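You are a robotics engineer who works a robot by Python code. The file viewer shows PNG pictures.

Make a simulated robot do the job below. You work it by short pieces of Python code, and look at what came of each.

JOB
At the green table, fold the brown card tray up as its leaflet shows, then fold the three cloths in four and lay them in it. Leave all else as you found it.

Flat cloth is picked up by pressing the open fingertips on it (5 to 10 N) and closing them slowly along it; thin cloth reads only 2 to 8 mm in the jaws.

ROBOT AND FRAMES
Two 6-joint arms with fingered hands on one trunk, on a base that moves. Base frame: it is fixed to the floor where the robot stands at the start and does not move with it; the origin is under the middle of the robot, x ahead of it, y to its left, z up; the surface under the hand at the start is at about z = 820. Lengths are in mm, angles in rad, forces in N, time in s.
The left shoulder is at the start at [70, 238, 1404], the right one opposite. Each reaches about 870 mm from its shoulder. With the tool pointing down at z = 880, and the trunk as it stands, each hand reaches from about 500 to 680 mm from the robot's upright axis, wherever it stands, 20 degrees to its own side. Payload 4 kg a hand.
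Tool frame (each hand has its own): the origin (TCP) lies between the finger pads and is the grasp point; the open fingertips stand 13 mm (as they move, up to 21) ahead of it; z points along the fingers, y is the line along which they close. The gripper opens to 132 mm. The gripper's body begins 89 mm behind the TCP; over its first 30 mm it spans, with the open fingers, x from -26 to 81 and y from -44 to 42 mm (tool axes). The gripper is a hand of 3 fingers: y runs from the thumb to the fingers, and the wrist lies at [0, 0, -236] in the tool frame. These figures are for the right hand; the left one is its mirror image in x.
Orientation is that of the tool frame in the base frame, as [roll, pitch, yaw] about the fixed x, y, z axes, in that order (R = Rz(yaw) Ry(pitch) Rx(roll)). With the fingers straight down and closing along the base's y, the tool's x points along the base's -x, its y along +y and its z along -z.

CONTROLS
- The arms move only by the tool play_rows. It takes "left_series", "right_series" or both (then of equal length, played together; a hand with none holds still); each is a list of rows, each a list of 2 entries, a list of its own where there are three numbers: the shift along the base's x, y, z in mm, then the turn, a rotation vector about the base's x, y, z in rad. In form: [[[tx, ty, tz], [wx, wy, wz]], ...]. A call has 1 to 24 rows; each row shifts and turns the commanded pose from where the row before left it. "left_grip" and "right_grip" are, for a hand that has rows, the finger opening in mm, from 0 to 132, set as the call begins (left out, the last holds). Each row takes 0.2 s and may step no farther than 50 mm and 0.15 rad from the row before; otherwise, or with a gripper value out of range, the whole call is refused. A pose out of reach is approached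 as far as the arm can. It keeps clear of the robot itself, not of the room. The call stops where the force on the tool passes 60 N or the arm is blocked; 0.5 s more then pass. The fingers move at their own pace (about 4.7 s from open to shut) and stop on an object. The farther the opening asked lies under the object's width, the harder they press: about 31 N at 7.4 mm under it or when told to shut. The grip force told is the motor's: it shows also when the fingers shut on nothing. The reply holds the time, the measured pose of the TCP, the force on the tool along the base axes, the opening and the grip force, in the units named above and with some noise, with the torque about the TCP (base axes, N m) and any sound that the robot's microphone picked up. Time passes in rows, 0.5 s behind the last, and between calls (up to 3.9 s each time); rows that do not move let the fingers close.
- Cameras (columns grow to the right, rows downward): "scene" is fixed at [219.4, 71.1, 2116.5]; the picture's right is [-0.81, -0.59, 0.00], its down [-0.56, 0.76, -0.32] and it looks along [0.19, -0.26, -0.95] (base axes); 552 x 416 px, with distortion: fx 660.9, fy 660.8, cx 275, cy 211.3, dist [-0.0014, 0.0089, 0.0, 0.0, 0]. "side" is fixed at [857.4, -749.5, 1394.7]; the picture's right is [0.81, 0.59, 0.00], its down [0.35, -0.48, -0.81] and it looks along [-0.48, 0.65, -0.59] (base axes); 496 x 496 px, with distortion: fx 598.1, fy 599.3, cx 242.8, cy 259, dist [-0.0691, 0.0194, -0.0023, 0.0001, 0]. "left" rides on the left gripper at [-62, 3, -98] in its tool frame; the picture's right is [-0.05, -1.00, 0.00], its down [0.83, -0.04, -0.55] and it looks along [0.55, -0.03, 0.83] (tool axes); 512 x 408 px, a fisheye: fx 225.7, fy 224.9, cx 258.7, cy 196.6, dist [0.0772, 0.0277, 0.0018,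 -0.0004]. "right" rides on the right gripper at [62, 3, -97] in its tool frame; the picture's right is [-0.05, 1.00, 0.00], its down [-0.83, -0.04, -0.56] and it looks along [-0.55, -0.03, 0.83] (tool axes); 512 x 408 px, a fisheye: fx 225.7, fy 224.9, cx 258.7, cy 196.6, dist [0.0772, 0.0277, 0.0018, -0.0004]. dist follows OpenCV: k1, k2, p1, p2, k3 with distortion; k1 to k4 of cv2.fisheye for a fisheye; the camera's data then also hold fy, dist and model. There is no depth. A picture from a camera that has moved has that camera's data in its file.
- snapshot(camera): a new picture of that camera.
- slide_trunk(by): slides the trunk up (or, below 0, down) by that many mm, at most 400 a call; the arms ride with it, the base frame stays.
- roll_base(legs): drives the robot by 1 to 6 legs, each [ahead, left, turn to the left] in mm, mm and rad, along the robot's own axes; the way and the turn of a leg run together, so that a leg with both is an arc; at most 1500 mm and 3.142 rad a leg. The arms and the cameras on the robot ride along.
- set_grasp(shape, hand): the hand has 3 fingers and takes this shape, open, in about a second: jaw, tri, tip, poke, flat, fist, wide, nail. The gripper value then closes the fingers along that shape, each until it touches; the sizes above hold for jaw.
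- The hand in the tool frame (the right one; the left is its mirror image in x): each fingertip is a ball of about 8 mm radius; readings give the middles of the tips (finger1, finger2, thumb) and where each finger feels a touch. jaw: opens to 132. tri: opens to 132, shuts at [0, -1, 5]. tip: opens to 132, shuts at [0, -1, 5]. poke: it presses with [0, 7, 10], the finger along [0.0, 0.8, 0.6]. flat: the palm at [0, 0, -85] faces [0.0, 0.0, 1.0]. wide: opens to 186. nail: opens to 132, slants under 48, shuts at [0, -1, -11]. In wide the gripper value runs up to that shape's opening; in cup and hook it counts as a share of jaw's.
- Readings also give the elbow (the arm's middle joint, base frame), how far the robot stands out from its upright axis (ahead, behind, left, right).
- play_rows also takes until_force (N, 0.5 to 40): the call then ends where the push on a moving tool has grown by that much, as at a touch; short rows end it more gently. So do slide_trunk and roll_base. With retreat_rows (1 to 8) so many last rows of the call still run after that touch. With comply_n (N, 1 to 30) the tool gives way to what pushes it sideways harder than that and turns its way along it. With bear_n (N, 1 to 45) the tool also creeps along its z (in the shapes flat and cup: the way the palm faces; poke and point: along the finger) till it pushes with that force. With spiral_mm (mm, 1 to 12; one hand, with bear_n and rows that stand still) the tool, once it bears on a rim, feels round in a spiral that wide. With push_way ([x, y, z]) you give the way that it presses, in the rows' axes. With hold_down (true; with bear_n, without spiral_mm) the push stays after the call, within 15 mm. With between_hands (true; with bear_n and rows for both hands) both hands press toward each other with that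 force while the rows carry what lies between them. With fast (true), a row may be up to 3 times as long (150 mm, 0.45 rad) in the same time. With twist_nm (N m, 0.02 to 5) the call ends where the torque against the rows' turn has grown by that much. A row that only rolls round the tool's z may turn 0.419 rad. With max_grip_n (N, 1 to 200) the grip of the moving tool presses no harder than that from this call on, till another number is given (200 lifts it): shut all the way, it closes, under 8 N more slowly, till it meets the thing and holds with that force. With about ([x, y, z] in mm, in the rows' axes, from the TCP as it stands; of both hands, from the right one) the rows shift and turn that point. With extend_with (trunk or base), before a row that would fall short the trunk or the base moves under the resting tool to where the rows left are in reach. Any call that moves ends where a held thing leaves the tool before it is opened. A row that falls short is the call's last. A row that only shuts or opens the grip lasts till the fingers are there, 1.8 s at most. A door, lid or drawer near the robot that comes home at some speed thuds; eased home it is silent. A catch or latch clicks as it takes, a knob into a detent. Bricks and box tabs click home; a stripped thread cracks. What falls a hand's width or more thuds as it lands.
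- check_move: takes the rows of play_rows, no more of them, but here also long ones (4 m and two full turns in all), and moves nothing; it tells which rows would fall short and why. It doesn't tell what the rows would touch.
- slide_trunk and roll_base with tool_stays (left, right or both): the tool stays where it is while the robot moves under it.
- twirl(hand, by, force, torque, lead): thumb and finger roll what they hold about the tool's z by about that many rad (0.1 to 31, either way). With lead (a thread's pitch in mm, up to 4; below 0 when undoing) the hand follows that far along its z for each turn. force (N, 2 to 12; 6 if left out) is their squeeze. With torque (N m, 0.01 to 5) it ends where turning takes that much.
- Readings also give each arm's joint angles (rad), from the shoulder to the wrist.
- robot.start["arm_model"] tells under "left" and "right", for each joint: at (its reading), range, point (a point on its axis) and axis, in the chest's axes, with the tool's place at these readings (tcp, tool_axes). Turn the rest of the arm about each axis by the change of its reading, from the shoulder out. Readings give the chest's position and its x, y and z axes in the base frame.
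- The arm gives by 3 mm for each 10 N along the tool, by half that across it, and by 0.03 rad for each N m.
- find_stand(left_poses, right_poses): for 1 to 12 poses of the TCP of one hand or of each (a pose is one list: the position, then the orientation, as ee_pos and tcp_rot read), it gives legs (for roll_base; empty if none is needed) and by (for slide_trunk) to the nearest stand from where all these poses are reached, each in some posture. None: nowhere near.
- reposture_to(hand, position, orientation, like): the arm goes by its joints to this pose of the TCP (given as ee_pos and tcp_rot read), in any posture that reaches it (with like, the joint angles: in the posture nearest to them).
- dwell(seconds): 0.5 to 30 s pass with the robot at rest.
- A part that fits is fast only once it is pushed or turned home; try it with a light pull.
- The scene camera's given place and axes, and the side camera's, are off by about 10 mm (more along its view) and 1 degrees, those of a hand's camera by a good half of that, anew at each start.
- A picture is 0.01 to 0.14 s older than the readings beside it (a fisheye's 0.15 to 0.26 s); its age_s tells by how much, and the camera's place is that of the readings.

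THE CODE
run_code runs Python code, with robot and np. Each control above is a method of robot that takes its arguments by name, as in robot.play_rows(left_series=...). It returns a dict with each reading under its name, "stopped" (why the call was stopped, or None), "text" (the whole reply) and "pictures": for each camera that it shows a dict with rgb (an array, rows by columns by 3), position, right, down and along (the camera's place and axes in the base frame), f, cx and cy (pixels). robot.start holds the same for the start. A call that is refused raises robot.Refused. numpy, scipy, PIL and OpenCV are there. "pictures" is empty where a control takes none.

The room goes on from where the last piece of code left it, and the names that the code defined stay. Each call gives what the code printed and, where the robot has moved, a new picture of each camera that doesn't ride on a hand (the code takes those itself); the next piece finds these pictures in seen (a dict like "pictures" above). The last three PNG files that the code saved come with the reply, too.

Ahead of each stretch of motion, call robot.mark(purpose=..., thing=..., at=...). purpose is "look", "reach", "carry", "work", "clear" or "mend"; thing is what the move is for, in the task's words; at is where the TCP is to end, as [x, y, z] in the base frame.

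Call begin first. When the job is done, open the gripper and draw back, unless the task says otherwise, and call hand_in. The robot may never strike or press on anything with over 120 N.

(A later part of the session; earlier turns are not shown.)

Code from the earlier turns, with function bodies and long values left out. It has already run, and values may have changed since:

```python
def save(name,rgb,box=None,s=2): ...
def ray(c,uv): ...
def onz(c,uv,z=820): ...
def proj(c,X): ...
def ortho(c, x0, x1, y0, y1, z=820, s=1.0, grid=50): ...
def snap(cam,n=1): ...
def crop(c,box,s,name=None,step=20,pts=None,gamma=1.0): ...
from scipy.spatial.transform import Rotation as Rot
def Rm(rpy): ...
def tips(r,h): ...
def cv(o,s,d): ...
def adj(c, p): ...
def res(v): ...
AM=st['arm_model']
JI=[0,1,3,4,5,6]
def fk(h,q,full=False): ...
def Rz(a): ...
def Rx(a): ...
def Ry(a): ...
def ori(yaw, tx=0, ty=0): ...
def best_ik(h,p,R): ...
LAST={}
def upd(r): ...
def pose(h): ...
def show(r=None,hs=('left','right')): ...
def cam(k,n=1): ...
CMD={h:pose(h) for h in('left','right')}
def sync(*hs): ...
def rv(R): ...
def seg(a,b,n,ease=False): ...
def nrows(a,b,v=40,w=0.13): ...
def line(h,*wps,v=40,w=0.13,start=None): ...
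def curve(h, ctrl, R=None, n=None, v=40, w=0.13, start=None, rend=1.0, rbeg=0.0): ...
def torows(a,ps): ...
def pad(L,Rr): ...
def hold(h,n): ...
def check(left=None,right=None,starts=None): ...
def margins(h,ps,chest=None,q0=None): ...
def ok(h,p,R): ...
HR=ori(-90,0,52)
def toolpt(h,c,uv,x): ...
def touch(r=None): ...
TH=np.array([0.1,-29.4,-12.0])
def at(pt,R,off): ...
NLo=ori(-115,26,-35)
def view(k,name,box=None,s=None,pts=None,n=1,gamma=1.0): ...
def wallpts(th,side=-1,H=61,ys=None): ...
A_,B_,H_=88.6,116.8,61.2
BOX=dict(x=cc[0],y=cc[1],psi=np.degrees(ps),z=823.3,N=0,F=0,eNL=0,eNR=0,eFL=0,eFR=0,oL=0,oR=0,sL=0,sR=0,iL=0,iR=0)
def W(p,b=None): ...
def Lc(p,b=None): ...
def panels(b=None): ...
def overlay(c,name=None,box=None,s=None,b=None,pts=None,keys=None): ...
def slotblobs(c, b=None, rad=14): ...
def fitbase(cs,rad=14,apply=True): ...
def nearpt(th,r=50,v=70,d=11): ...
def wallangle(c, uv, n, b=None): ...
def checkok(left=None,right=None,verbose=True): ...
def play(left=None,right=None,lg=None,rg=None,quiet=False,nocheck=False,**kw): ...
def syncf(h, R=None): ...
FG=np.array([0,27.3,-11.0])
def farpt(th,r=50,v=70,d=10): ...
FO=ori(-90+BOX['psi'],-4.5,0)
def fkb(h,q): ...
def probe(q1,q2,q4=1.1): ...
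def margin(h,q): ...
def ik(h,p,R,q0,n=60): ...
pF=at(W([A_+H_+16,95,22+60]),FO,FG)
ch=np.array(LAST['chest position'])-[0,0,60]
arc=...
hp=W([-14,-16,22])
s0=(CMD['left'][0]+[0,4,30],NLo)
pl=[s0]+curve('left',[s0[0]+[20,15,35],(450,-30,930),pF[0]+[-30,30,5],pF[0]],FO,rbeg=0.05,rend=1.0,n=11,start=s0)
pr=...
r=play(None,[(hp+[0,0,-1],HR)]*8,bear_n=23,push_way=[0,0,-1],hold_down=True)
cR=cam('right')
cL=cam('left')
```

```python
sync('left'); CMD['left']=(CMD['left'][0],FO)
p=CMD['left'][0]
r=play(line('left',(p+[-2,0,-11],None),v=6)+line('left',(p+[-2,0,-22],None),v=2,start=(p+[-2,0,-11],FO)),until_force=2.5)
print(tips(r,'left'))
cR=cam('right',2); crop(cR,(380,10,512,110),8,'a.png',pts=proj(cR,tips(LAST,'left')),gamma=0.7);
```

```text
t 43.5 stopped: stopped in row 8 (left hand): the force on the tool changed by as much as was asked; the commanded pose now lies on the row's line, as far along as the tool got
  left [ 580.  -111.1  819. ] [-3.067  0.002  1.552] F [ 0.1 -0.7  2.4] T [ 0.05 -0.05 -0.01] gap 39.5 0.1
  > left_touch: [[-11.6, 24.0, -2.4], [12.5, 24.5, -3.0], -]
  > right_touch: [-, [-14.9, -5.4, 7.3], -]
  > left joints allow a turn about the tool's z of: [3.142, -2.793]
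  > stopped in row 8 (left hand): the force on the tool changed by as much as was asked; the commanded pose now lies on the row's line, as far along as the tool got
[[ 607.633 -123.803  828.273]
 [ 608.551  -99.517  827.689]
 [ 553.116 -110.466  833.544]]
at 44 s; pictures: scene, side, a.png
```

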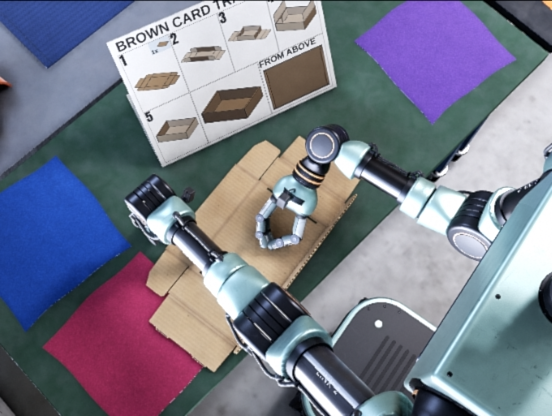

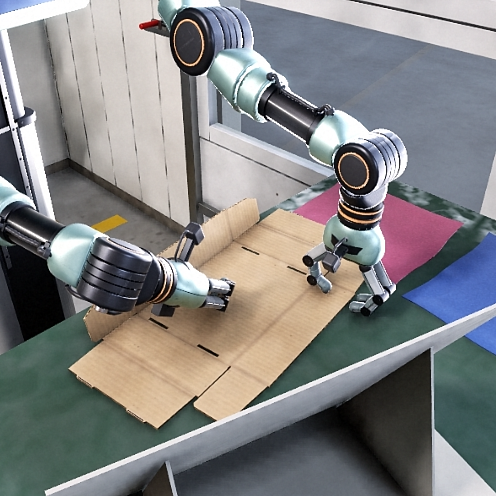

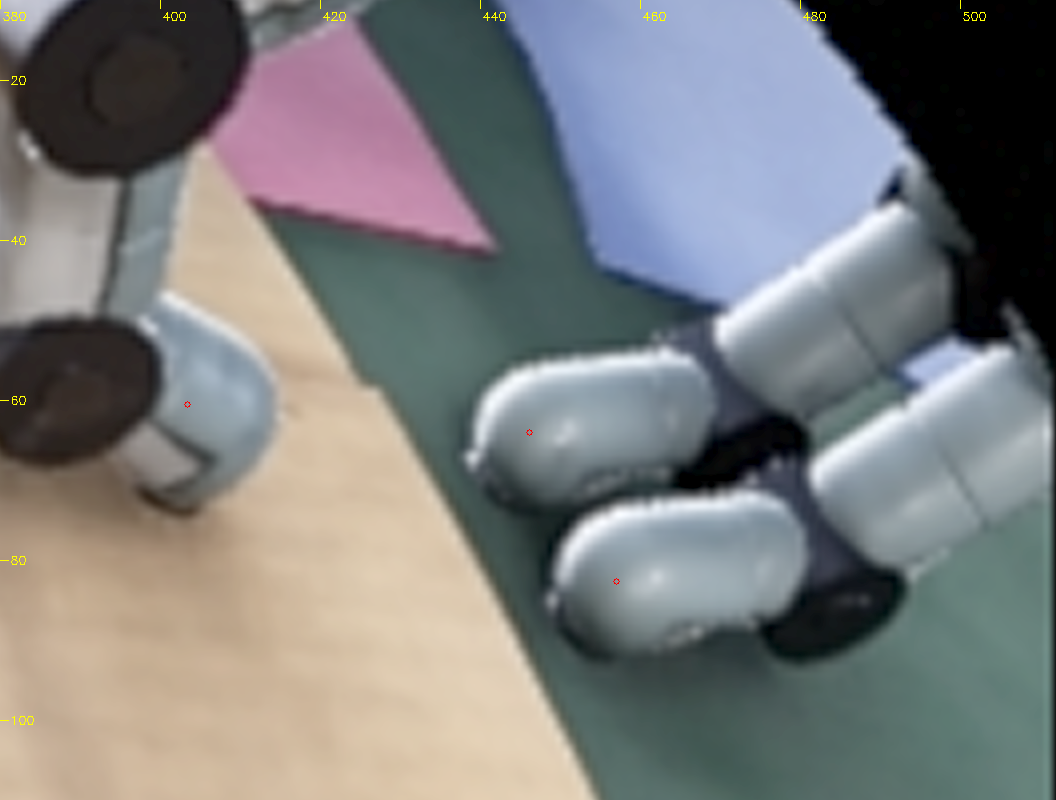

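```python
CMD['left']=(CMD['left'][0],FO); p=CMD['left'][0]
robot.mark(purpose='work',thing='far long wall of the card tray (get the nails under it and fold it up)',at=[float(x) for x in p+[-22,0,0]])
r=play(line('left',(p+[-20,0,0],None),v=3),until_force=7)
print(tips(r,'left'))
cR=cam('right',2); crop(cR,(380,10,512,110),8,'a.png',pts=proj(cR,tips(LAST,'left')),gamma=0.7);
cL=cam('left'); overlay(cL,'b.png',(130,100,380,300));
```

```text
t 45.6 stopped: stopped in row 7 (left hand): the force on the tool changed by as much as was asked; the commanded pose now lies on the row's line, as far along as the tool got
  left [ 566.3 -110.5  820.5] [-3.072  0.     1.557] F [ 5.6 -0.5  1. ] T [0.07 0.01 0.  ] gap 41.2 0.0
  > left_touch: [[-11.9, 25.3, -2.8], [10.8, 24.8, -2.7], -]
  > right_touch: [-, [-14.9, -6.0, 7.9], -]
  > left joints allow a turn about the tool's z of: [3.142, -2.793]
  > stopped in row 7 (left hand): the force on the tool changed by as much as was asked; the commanded pose now lies on the row's line, as far along as the tool got
[[ 596.127 -122.813  829.436]
 [ 596.822  -99.32   829.009]
 [ 539.341 -110.028  834.91 ]]
at 46 s; pictures: scene, side, a.png, b.png
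```

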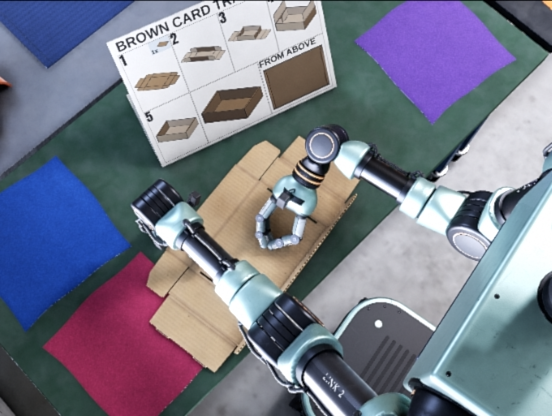

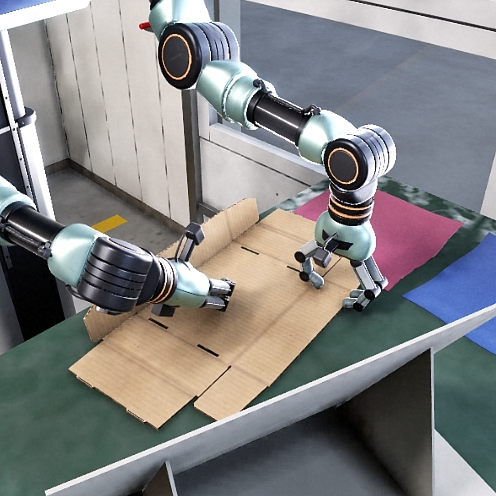

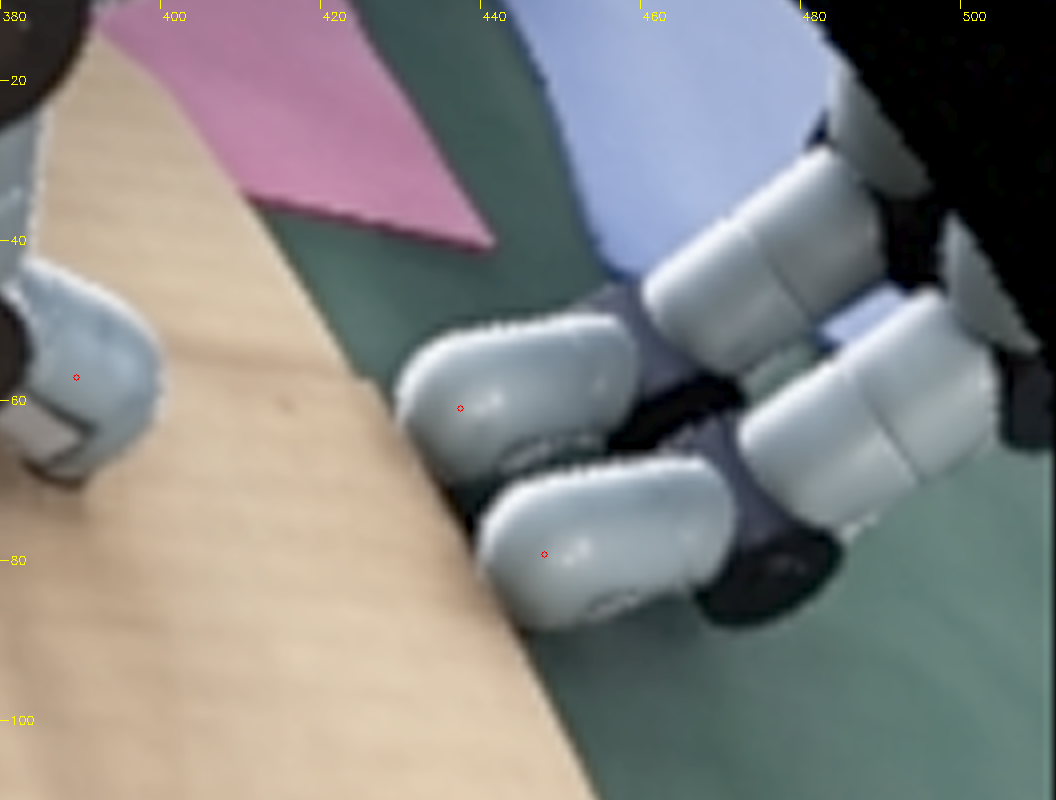

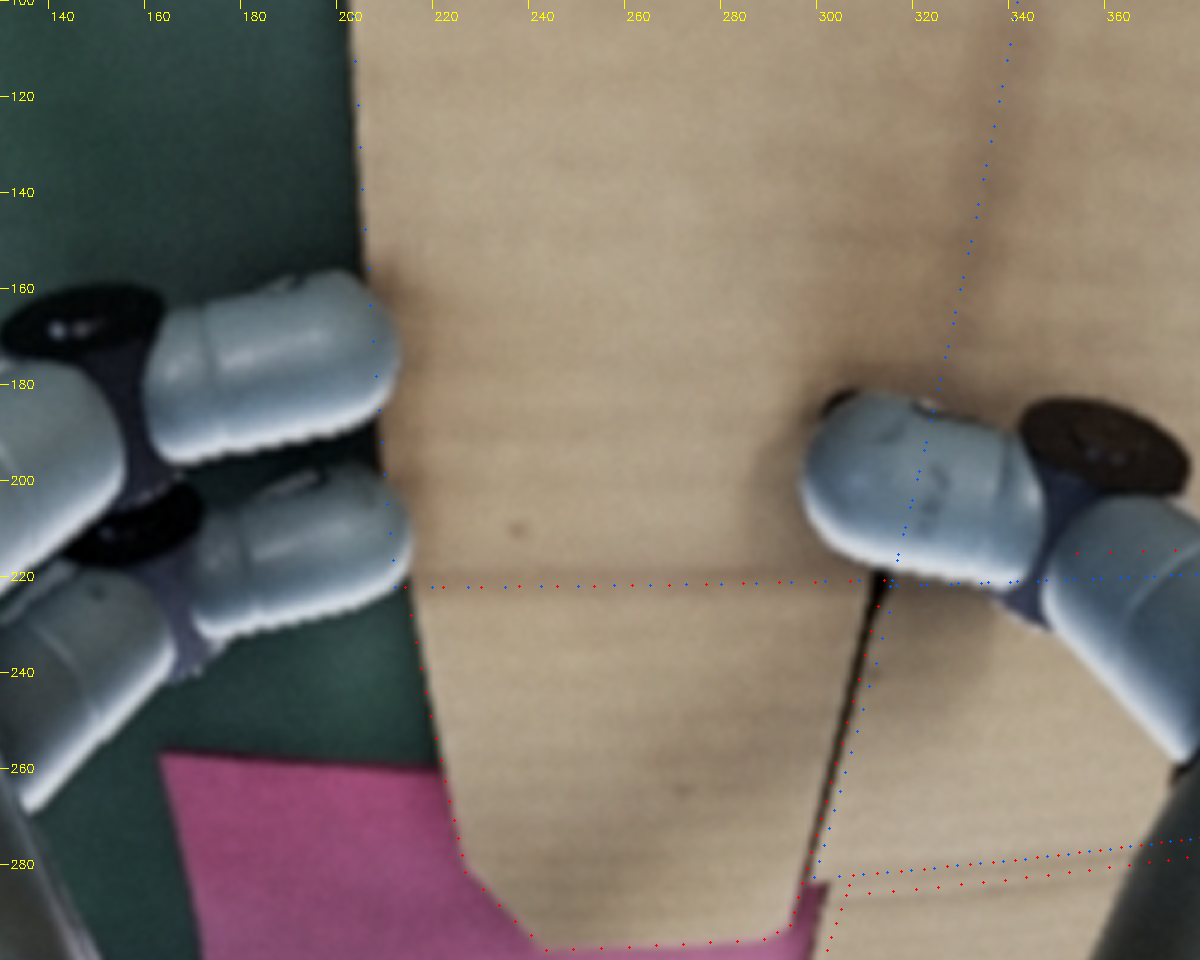

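```python
CMD['left']=(CMD['left'][0],FO); p=CMD['left'][0]
r=play([(p+[2,0,0],FO)]*5+[(p+[1-i,0,0],FO) for i in range(4)]+[(p+[-2,0,0],FO)]*2,bear_n=4,push_way=[0,0,-1])
print(tips(r,'left'),r['left_fingertips'])
cR=cam('right',2); crop(cR,(380,10,512,110),8,'a.png',pts=proj(cR,tips(LAST,'left')),gamma=0.7);
cL=cam('left'); overlay(cL,'b.png',(130,100,380,300));
```

```text
t 48.4 stopped: None
  left [ 566.  -110.5  820.5] [-3.075  0.     1.557] F [6.9 0.4 3.9] T [ 0.06 -0.06  0.02] gap 40.7 0.0
  > left_touch: [[-11.6, 25.9, -4.0], [10.9, 24.9, -2.5], -]
  > right_touch: [-, [-14.8, -5.8, 8.1], -]
  > left joints allow a turn about the tool's z of: [3.142, -2.793]
[[ 594.802 -123.299  828.189]
 [ 596.012  -99.213  827.83 ]
 [ 538.998 -110.027  834.829]] [[-12.4, 28.4, -9.6], [11.7, 29.3, -9.3], [0.1, -27.9, -12.5]]
at 48 s; pictures: scene, side, a.png, b.png
```

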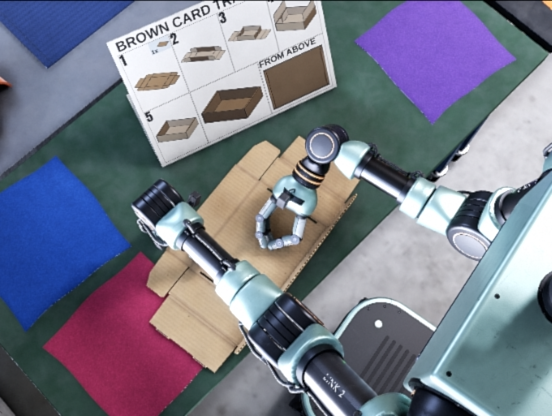

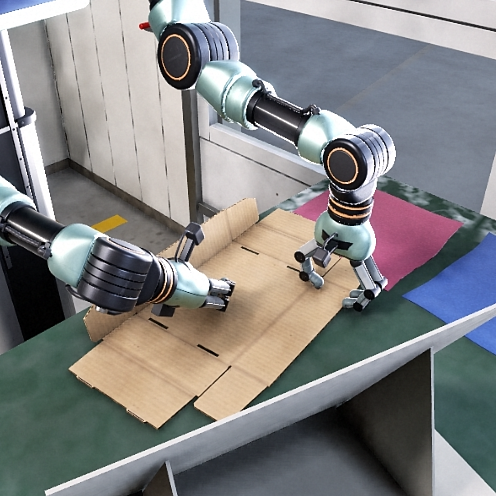

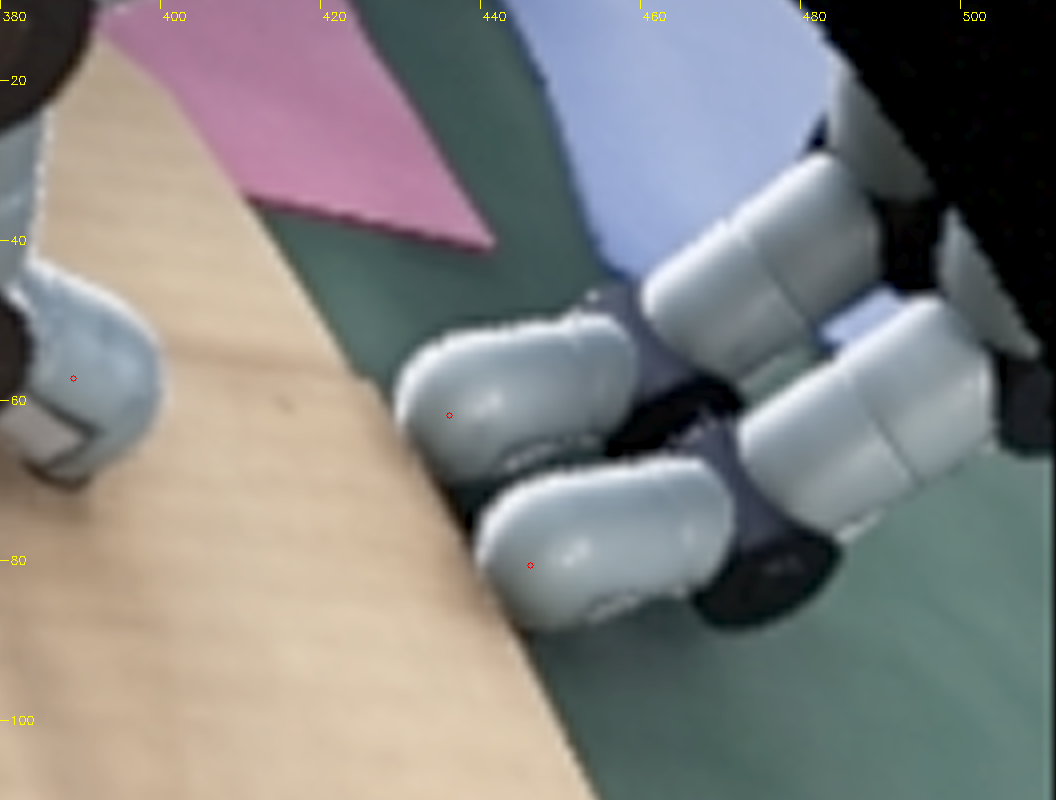

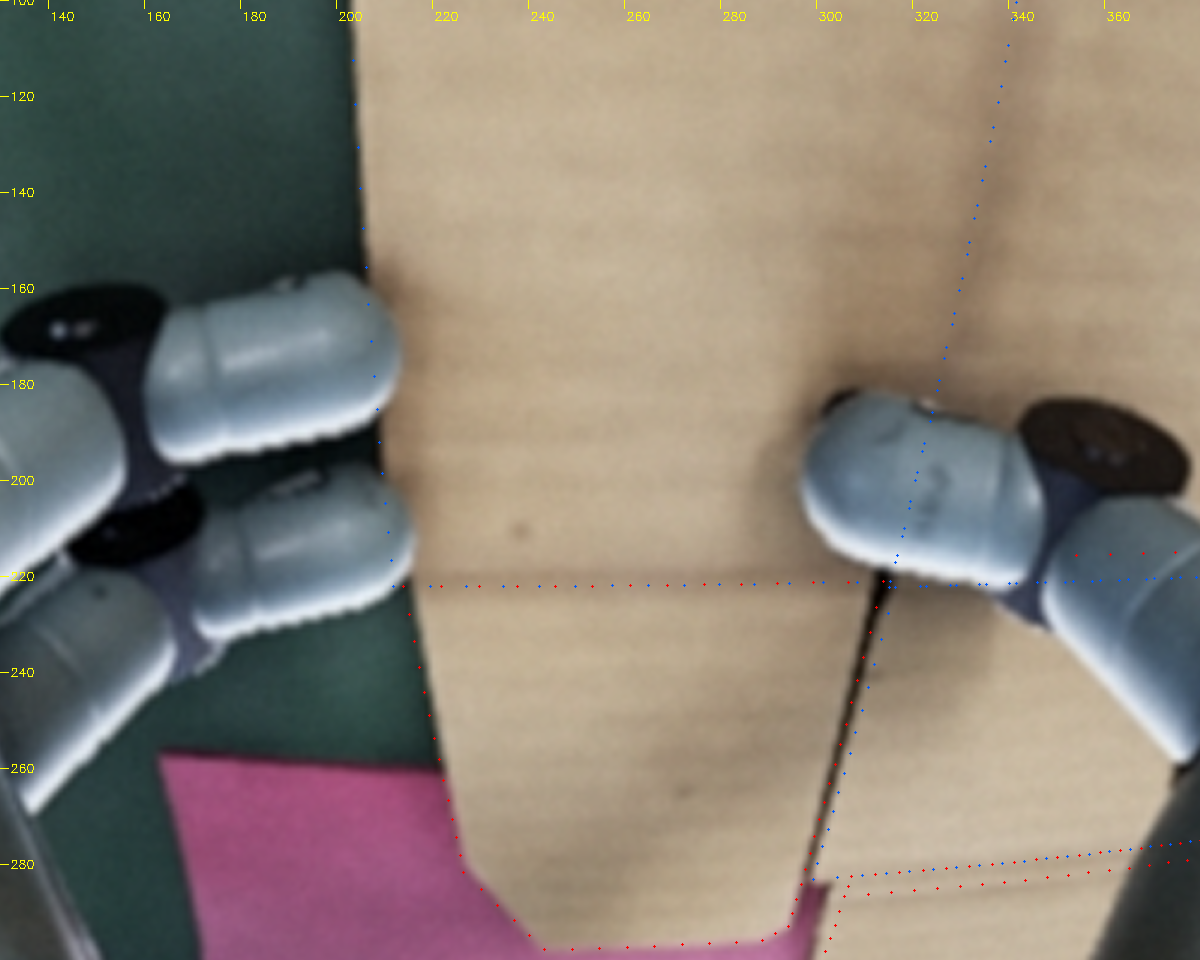

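```python
p=CMD['left'][0]; print(p)
def about(ps,o,axis,ang):
    Rr=Rot.from_rotvec(np.asarray(axis,float)*np.radians(ang)).as_matrix()
    return (o+Rr@(ps[0]-o),Rr@ps[1])
ev=Rz(np.radians(BOX['psi']))@np.array([0,1.,0]); hF=W([A_,95,-1.5])
rows=[]
for a in (3,6,10,14,14):
    q=about((p,FO),hF,-ev,a); fp=q[0]+q[1]@FG
    Rn=about((p,FO),hF,-ev,a*0.4)[1]
    rows.append(at(fp,Rn,FG))
print([x[0].round(1) for x in rows])
r=play(rows)
print(tips(r,'left'))
cR=cam('right',2); crop(cR,(380,10,512,110),8,'a.png',pts=proj(cR,tips(LAST,'left')),gamma=0.7);
cL=cam('left'); overlay(cL,'b.png',(130,100,380,300));
```

```text
[ 564.922 -110.559  819.264]
[array([ 564.7, -110.6,  821.9]), array([ 564.3, -110.6,  824.4]), array([ 563.6, -110.5,  827.8]), array([ 562.6, -110.5,  831.1]), array([ 562.6, -110.5,  831.1])]
t 49.9 stopped: None
  left [ 562.6 -109.3  827.7] [3.135 0.    1.56 ] F [ 7.9  1.9 -1.6] T [0.04 0.07 0.09] gap 40.2 0.2
  > left_touch: [[-14.2, 25.5, -3.4], [7.8, 24.0, -3.4], -]
  > right_touch: [-, [-15.4, -6.2, 6.5], -]
  > left joints allow a turn about the tool's z of: [2.967, -2.793]
[[ 591.897 -121.317  839.094]
 [ 591.052  -97.706  839.187]
 [ 534.621 -108.898  840.016]]
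at 50 s; pictures: scene, side, a.png, b.png
```

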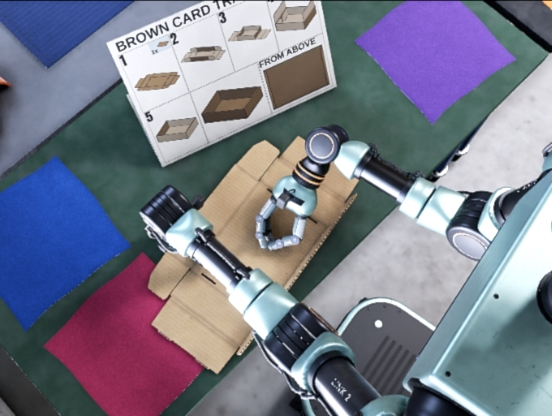

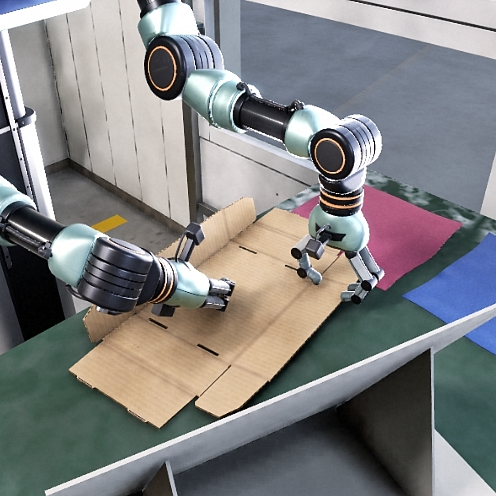

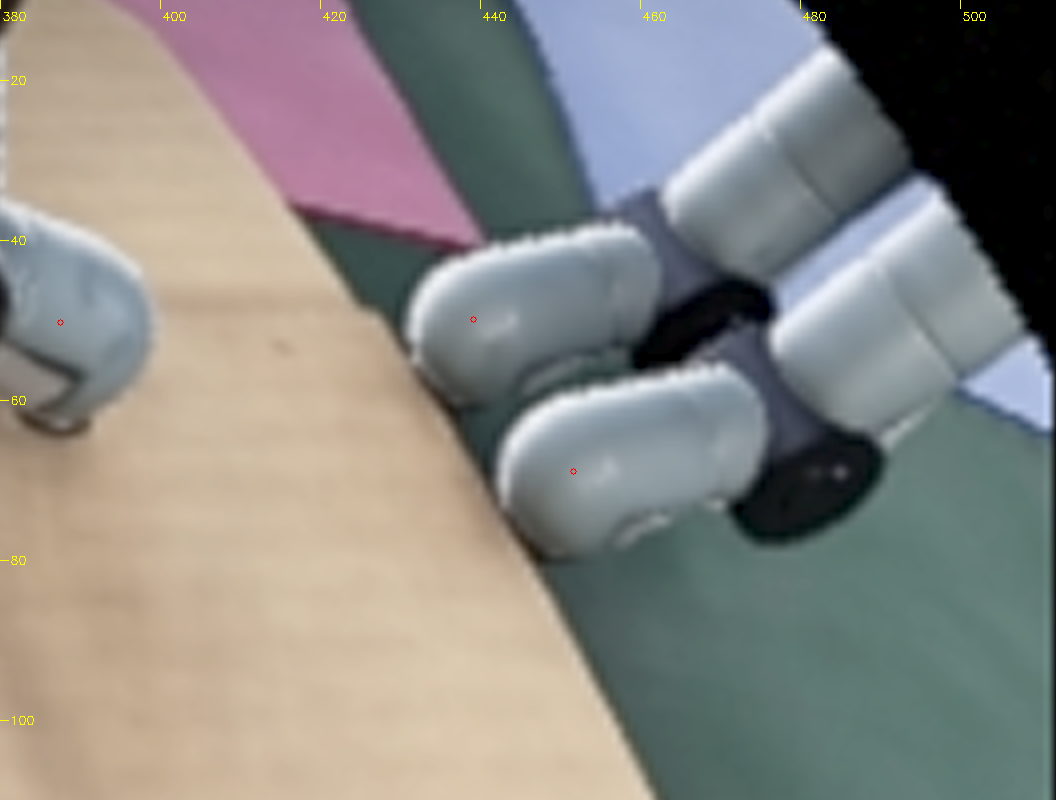

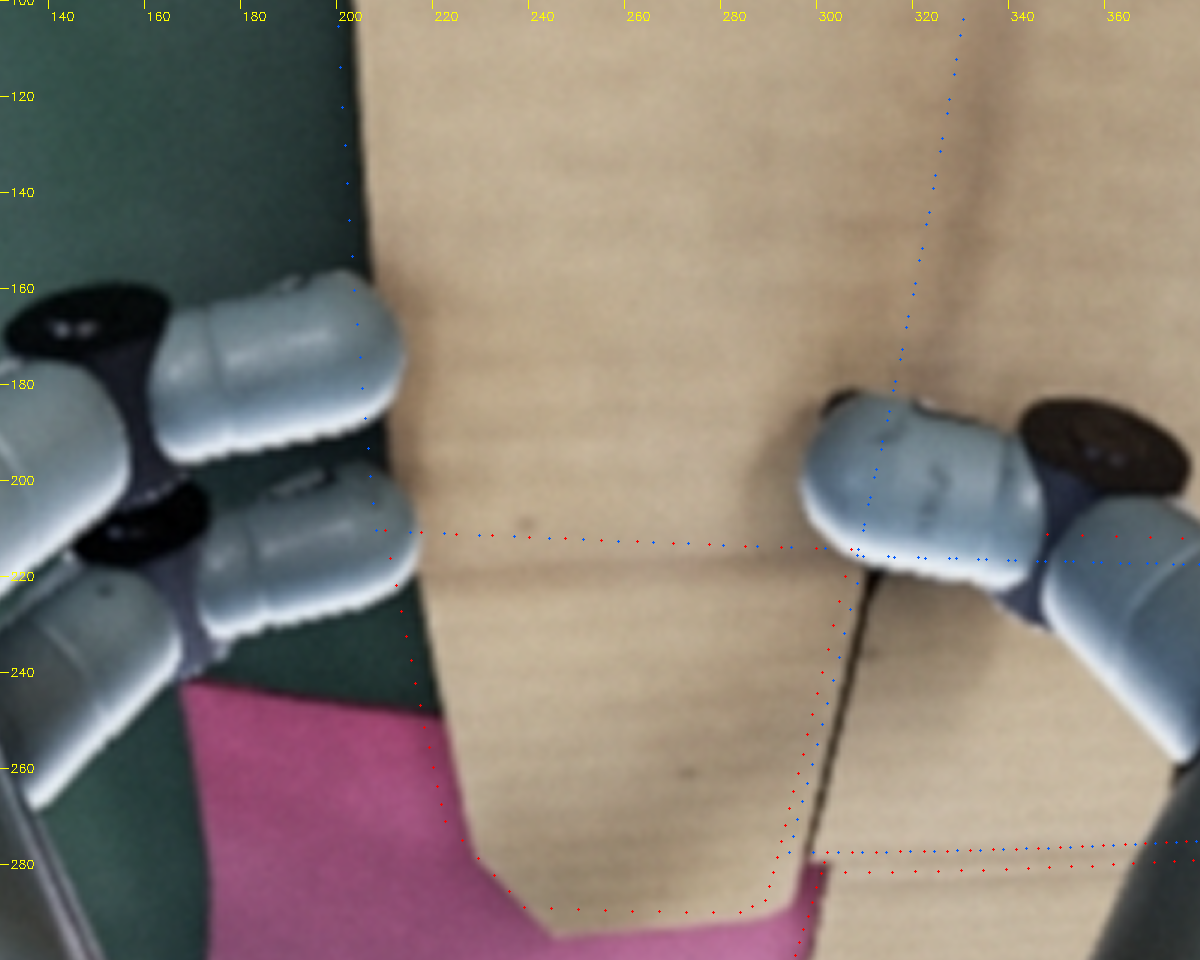

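```python
fitbase([cR,cam('side'),cam('scene')])
ev=Rz(np.radians(BOX['psi']))@np.array([0,1.,0]); hF=W([A_,95,-1.5])
NT=np.array([0,24.5,-3.0])
pm,Rq=pose('left'); nt=pm+Rq@NT; l=Lc(nt)-[A_,0,-1.5]; print('nail in hinge frame',l,np.hypot(l[0],l[2]),np.degrees(np.arctan2(l[2],l[0])))
ntc=CMD['left'][0]+CMD['left'][1]@NT; lc=Lc(ntc)-[A_,0,-1.5]; r0=np.hypot(lc[0],lc[2]); a0=np.degrees(np.arctan2(lc[2],lc[0])); print(r0,a0,CMD['left'][1][:,2])
R0=CMD['left'][1]
rows=[]
for i,a in enumerate((19,25,31,37,43,49,54,54)):
    rr=r0+0.3*min(i,3)
    pt=W([A_+rr*np.cos(np.radians(a)),lc[1],-1.5+rr*np.sin(np.radians(a))])
    rows.append(at(pt,R0,NT))
print(margins('left',rows)[0],checkok(rows))
```

```text
slot-1L [-50.1 110.3   0. ] slot1L [ 41.4 112.1   0. ] slot-1L [-52.  112.3   0. ] slot1L [ 45.6 113.2   0. ] slot-1R [ -46.8 -111.7    0. ] slot1R [  44.7 -109.9    0. ] slot1L [ 41.3 114.8   0. ] slot-1R [ -47.9 -108.9    0. ] 
fit [ 439.358 -201.85     0.1  ] rms 1.568785567840738
nail in hinge frame [59.281 92.029  9.061] 59.96928221439081 8.690770460864602
60.58670664397556 12.206673025830105 [ 0.019 -0.001 -1.   ]
left hand would fall short: row 1, 2, 3, 4, 5, 6, 7 (row 1: the arm would meet the robot's body; short by 6.0 mm and 0.0 rad; the last pose is in reach with the trunk moved by 150.0 mm; with extend_with the robot looks for a place from which the rows are in reach)
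left fingertips at the last pose, as now bent (base frame): [[567.0, -123.0, 876.0], [566.0, -99.0, 876.0], [509.0, -110.0, 876.0]]
[-0.02, -0.03, -0.04, -0.05, -0.06, -0.07, -0.08, -0.08] False
at 50 s; pictures: scene, side
```

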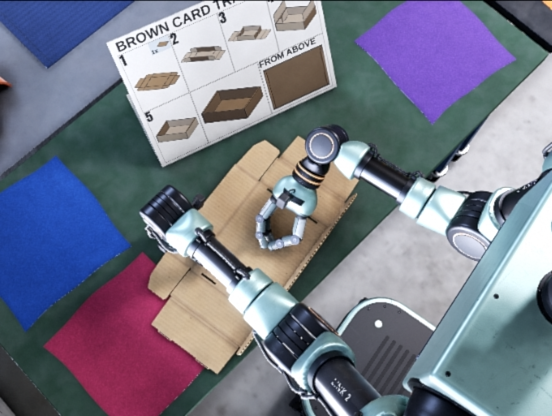

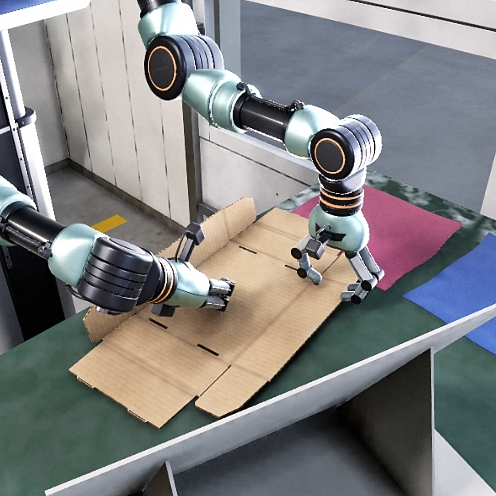

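```python
rows=[]
for i,a in enumerate((18,24,30,36,42,48,54,54)):
    rr=r0-0.15*i
    pt=W([A_+rr*np.cos(np.radians(a)),lc[1],-1.5+rr*np.sin(np.radians(a))])
    rows.append(at(pt,ori(-90.7,-min(17,2.5*(i+1))),NT))
print(margins('left',rows)[0])
r=play(rows); show(r,['right'])
cR=cam('right',2); cL=cam('left'); fitbase([cR,cam('side'),cam('scene')]); BOX['F']=50
crop(cR,(360,0,512,110),8,'a.png',pts=proj(cR,tips(LAST,'left')),gamma=0.7);
overlay(cL,'b.png');
```

```text
[0.01, 0.02, 0.03, 0.05, 0.06, 0.07, 0.07, 0.07]
t 52.5 stopped: None
  left [ 537.4 -111.2  870.8] [-2.834  0.002  1.562] F [ 0.2 -0.3  0.3] T [ 0.04  0.02 -0.02] gap 38.9 0.0
  > right_touch: [-, [-14.5, -8.1, 7.6], -]
  > left joints allow a turn about the tool's z of: [3.142, -2.793]
t 52.5 stopped: None
  right [ 430.2 -217.9  840.2] [-3.142 -0.914  1.567] F [-2.1  0.1 23.2] T [-0.12  0.17 -0.08] gap 7.3 3.6
  > right_touch: [-, [-14.5, -8.1, 7.6], -]
  > left joints allow a turn about the tool's z of: [3.142, -2.793]
slot-1L [-46.5 109.9   0. ] slot1L [ 44.9 110.8   0. ] slot-1L [-47.5 112.    0. ] slot1L [ 44.8 112.8   0. ] slot-1R [ -45.9 -112.     0. ] slot1R [  46.  -111.4    0. ] slot-1R [ -46.7 -109.6    0. ] 
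fit [ 438.722 -201.753    0.339] rms 1.1331461310607578
at 53 s; pictures: scene, side, a.png, b.png
```

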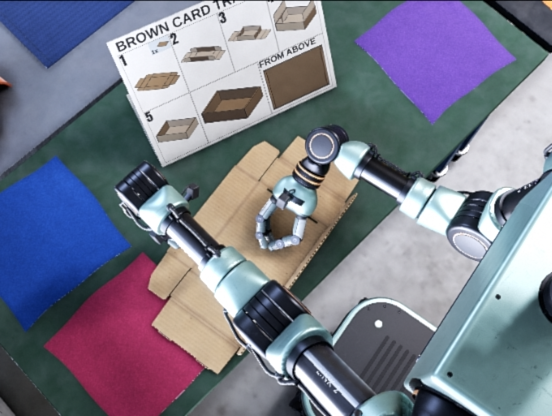

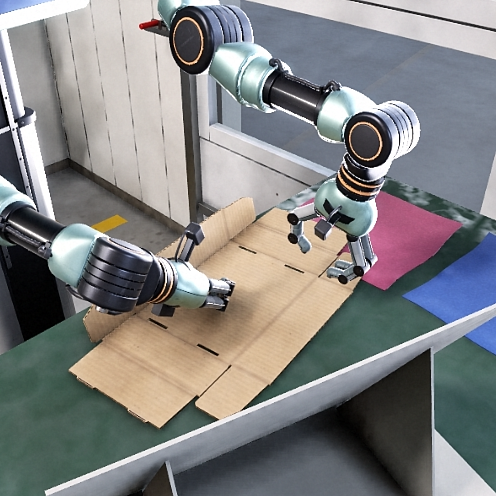

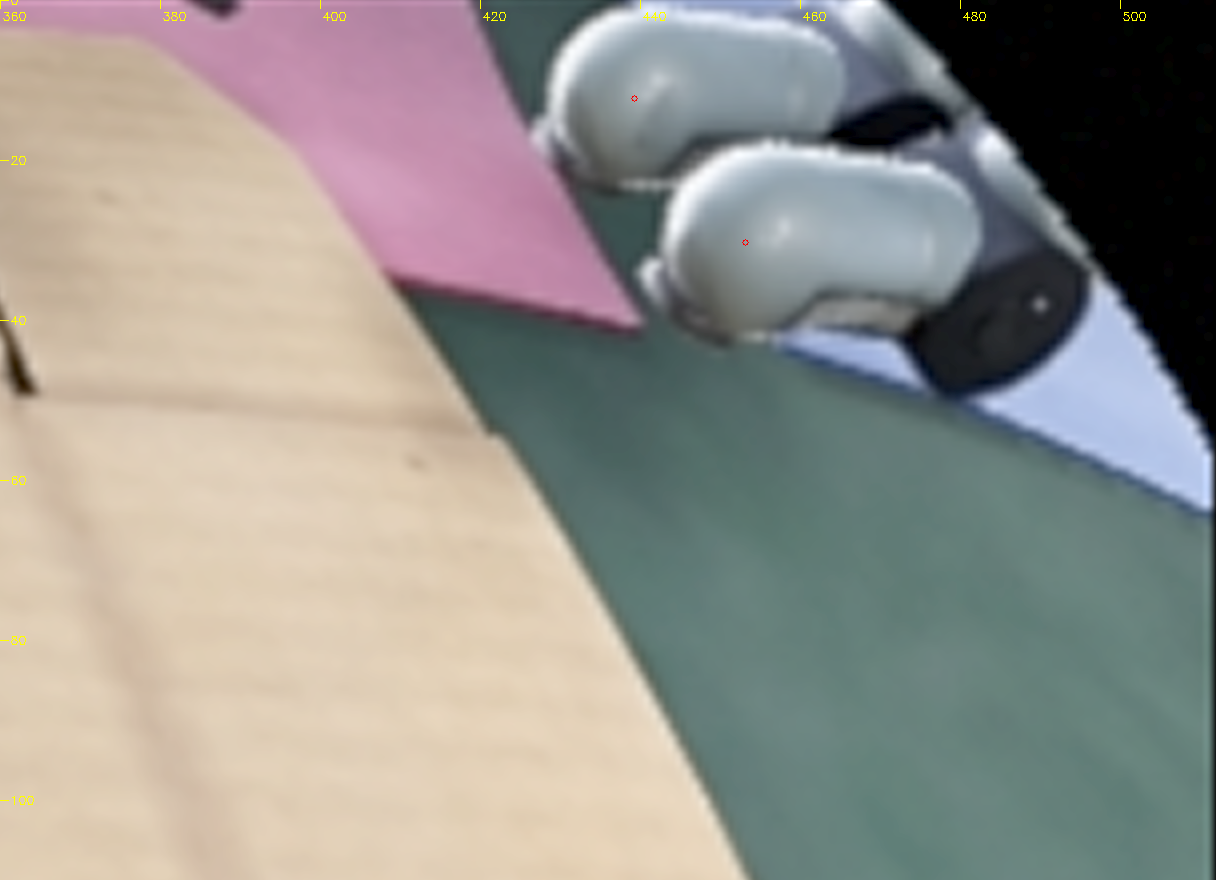

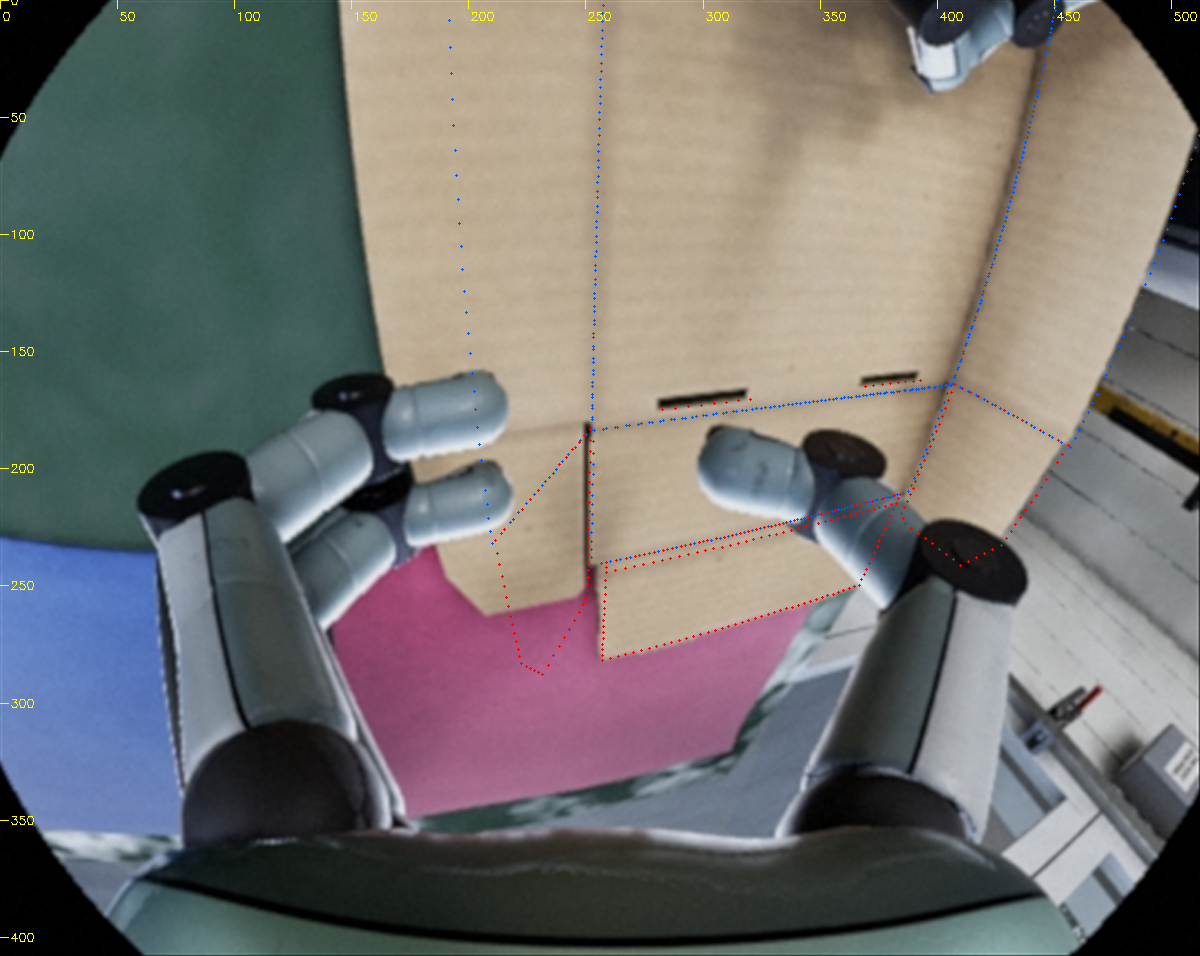

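```python
BOX['F']=0
cR=cam('right',3); cS=cam('side',4); cL=cam('left',3)
def tri(obs):
    A=np.zeros((3,3)); b=np.zeros(3)
    for c,uv in obs:
        d=ray(c,[uv])[0]; M=np.eye(3)-np.outer(d,d); A+=M; b+=M@c['position']
    return np.linalg.solve(A,b)
b5=dict(BOX,F=5)
pts=np.r_[panels()['F'][1:3],panels(b5)['F'][1:3],panels(dict(BOX,F=10))['F'][1:3]]
overlay(cR,'a.png',(340,0,512,140),pts=pts)
overlay(cS,'b.png',(170,330,330,440),pts=pts)
overlay(cL,'c.png',(130,120,280,280),pts=pts);
```

```text
at 53 s; pictures: a.png, b.png, c.png
```

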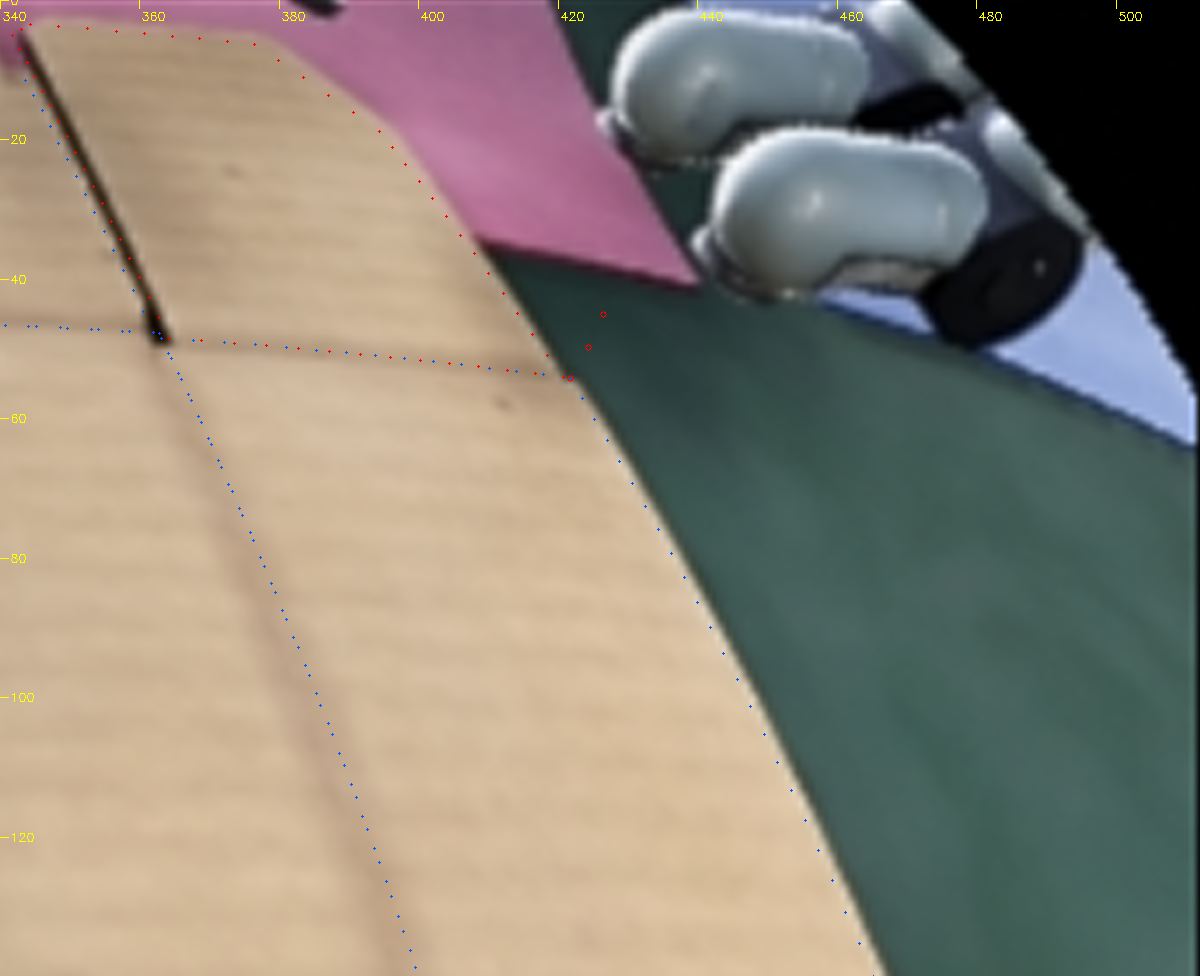

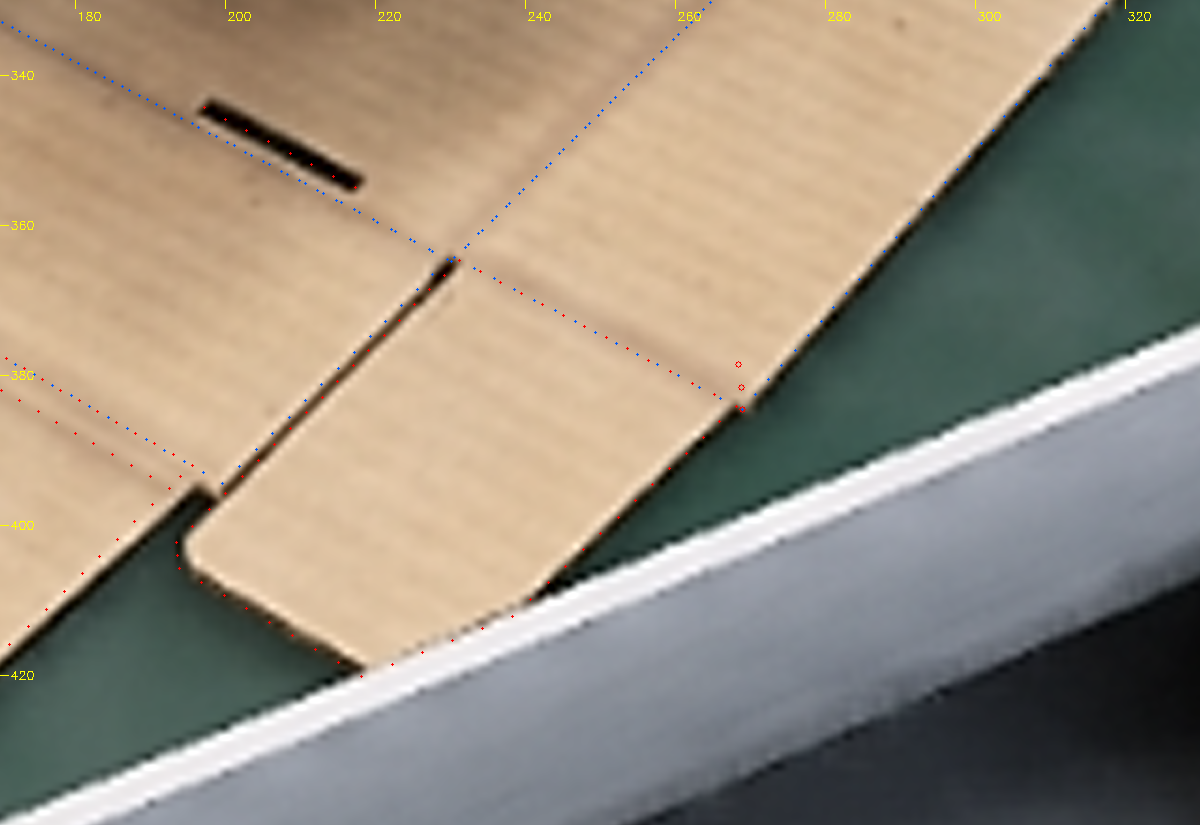

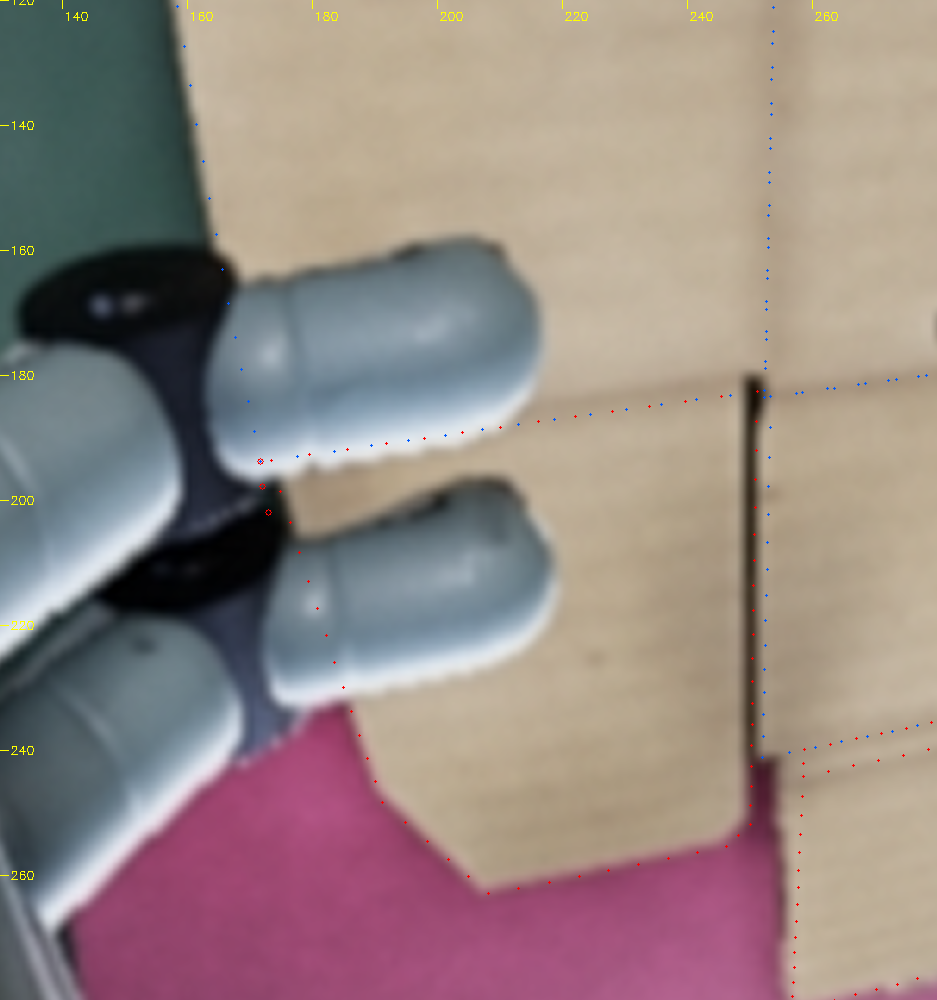

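```python
FG=np.array([0,31.5,-11.0])
FO=ori(-90+BOX['psi'],-21,0)
dz=np.array([0,0,60.])
pW=at(W([A_+H_+14,88,8.5])+dz,FO,FG)
tN=np.radians(80)
PN=W([-A_+1.5-43*np.cos(tN)-1.5,-58,43*np.sin(tN)])
ev=Rz(np.radians(BOX['psi']))@np.array([0,1.,0])
RN=Rot.from_rotvec(-ev*np.radians(10)).as_matrix()@ori(-90+BOX['psi'],0,50)
pN=at(PN+dz,RN,np.array([0,0,4.]))
print(pW[0],pN[0],RN[:,2])
pl=curve('left',[pW[0]+[-5,0,8],pW[0]],FO,n=10)
syncf('right',HR); s0=(CMD['right'][0]+[0,0,16],HR)
pr=[s0]+curve('right',[s0[0]+[0,-10,70],pN[0]+[30,0,10],pN[0]],RN,n=9,start=s0)
print(margins('left',pl)[0],margins('right',pr)[0],checkok(pl,pr))
ch=np.array(LAST['chest position'])-dz
hN=W([-A_,-58,-3])
print(margins('right',[about((pN[0]-dz,RN),hN,-ev,a) for a in(0,10,20,30)]+[(W([-14,-25,14]),HR)],ch,q0=margins('right',pr)[1])[0])
arc=[at(farpt(t,v=88-18*min(1,t/90)),ori(-90,-21+12*min(1,t/90),-28*min(1,t/110)),FG) for t in range(20,146,15)]
print(margins('left',arc,ch,q0=margins('left',pl)[1])[0])
```

```text
[ 568.649 -112.973  892.819] [ 342.553 -263.386  928.176] [ 0.112  0.767 -0.632]
left hand would fall short: row 8, 9, 10 (row 8: the arm is stretched; short by 4.0 mm and 0.0 rad; the last pose is in reach with the trunk moved by -50.0 mm; with extend_with the robot looks for a place from which the rows are in reach)
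left fingertips at the last pose, as now bent (base frame): [[596.0, -125.0, 890.0], [597.0, -100.0, 889.0], [544.0, -113.0, 911.0]]
right fingertips at the last pose, as now bent (base frame): [[341.0, -254.0, 928.0], [338.0, -274.0, 913.0], [328.0, -265.0, 919.0]]
[0.09, 0.09, 0.1, 0.11, 0.13, 0.02, -1, -1, -1, -1] [0.01, 0.01, 0.01, 0.01, 0.02, 0.03, 0.04, 0.06, 0.07, 0.07] False
[0.07, 0.07, 0.06, 0.06, 0.02]
[0.11, 0.1, 0.07, 0.04, 0.03, 0.02, 0.02, 0.01, 0.02]
at 53 s; pictures: scene, side
```

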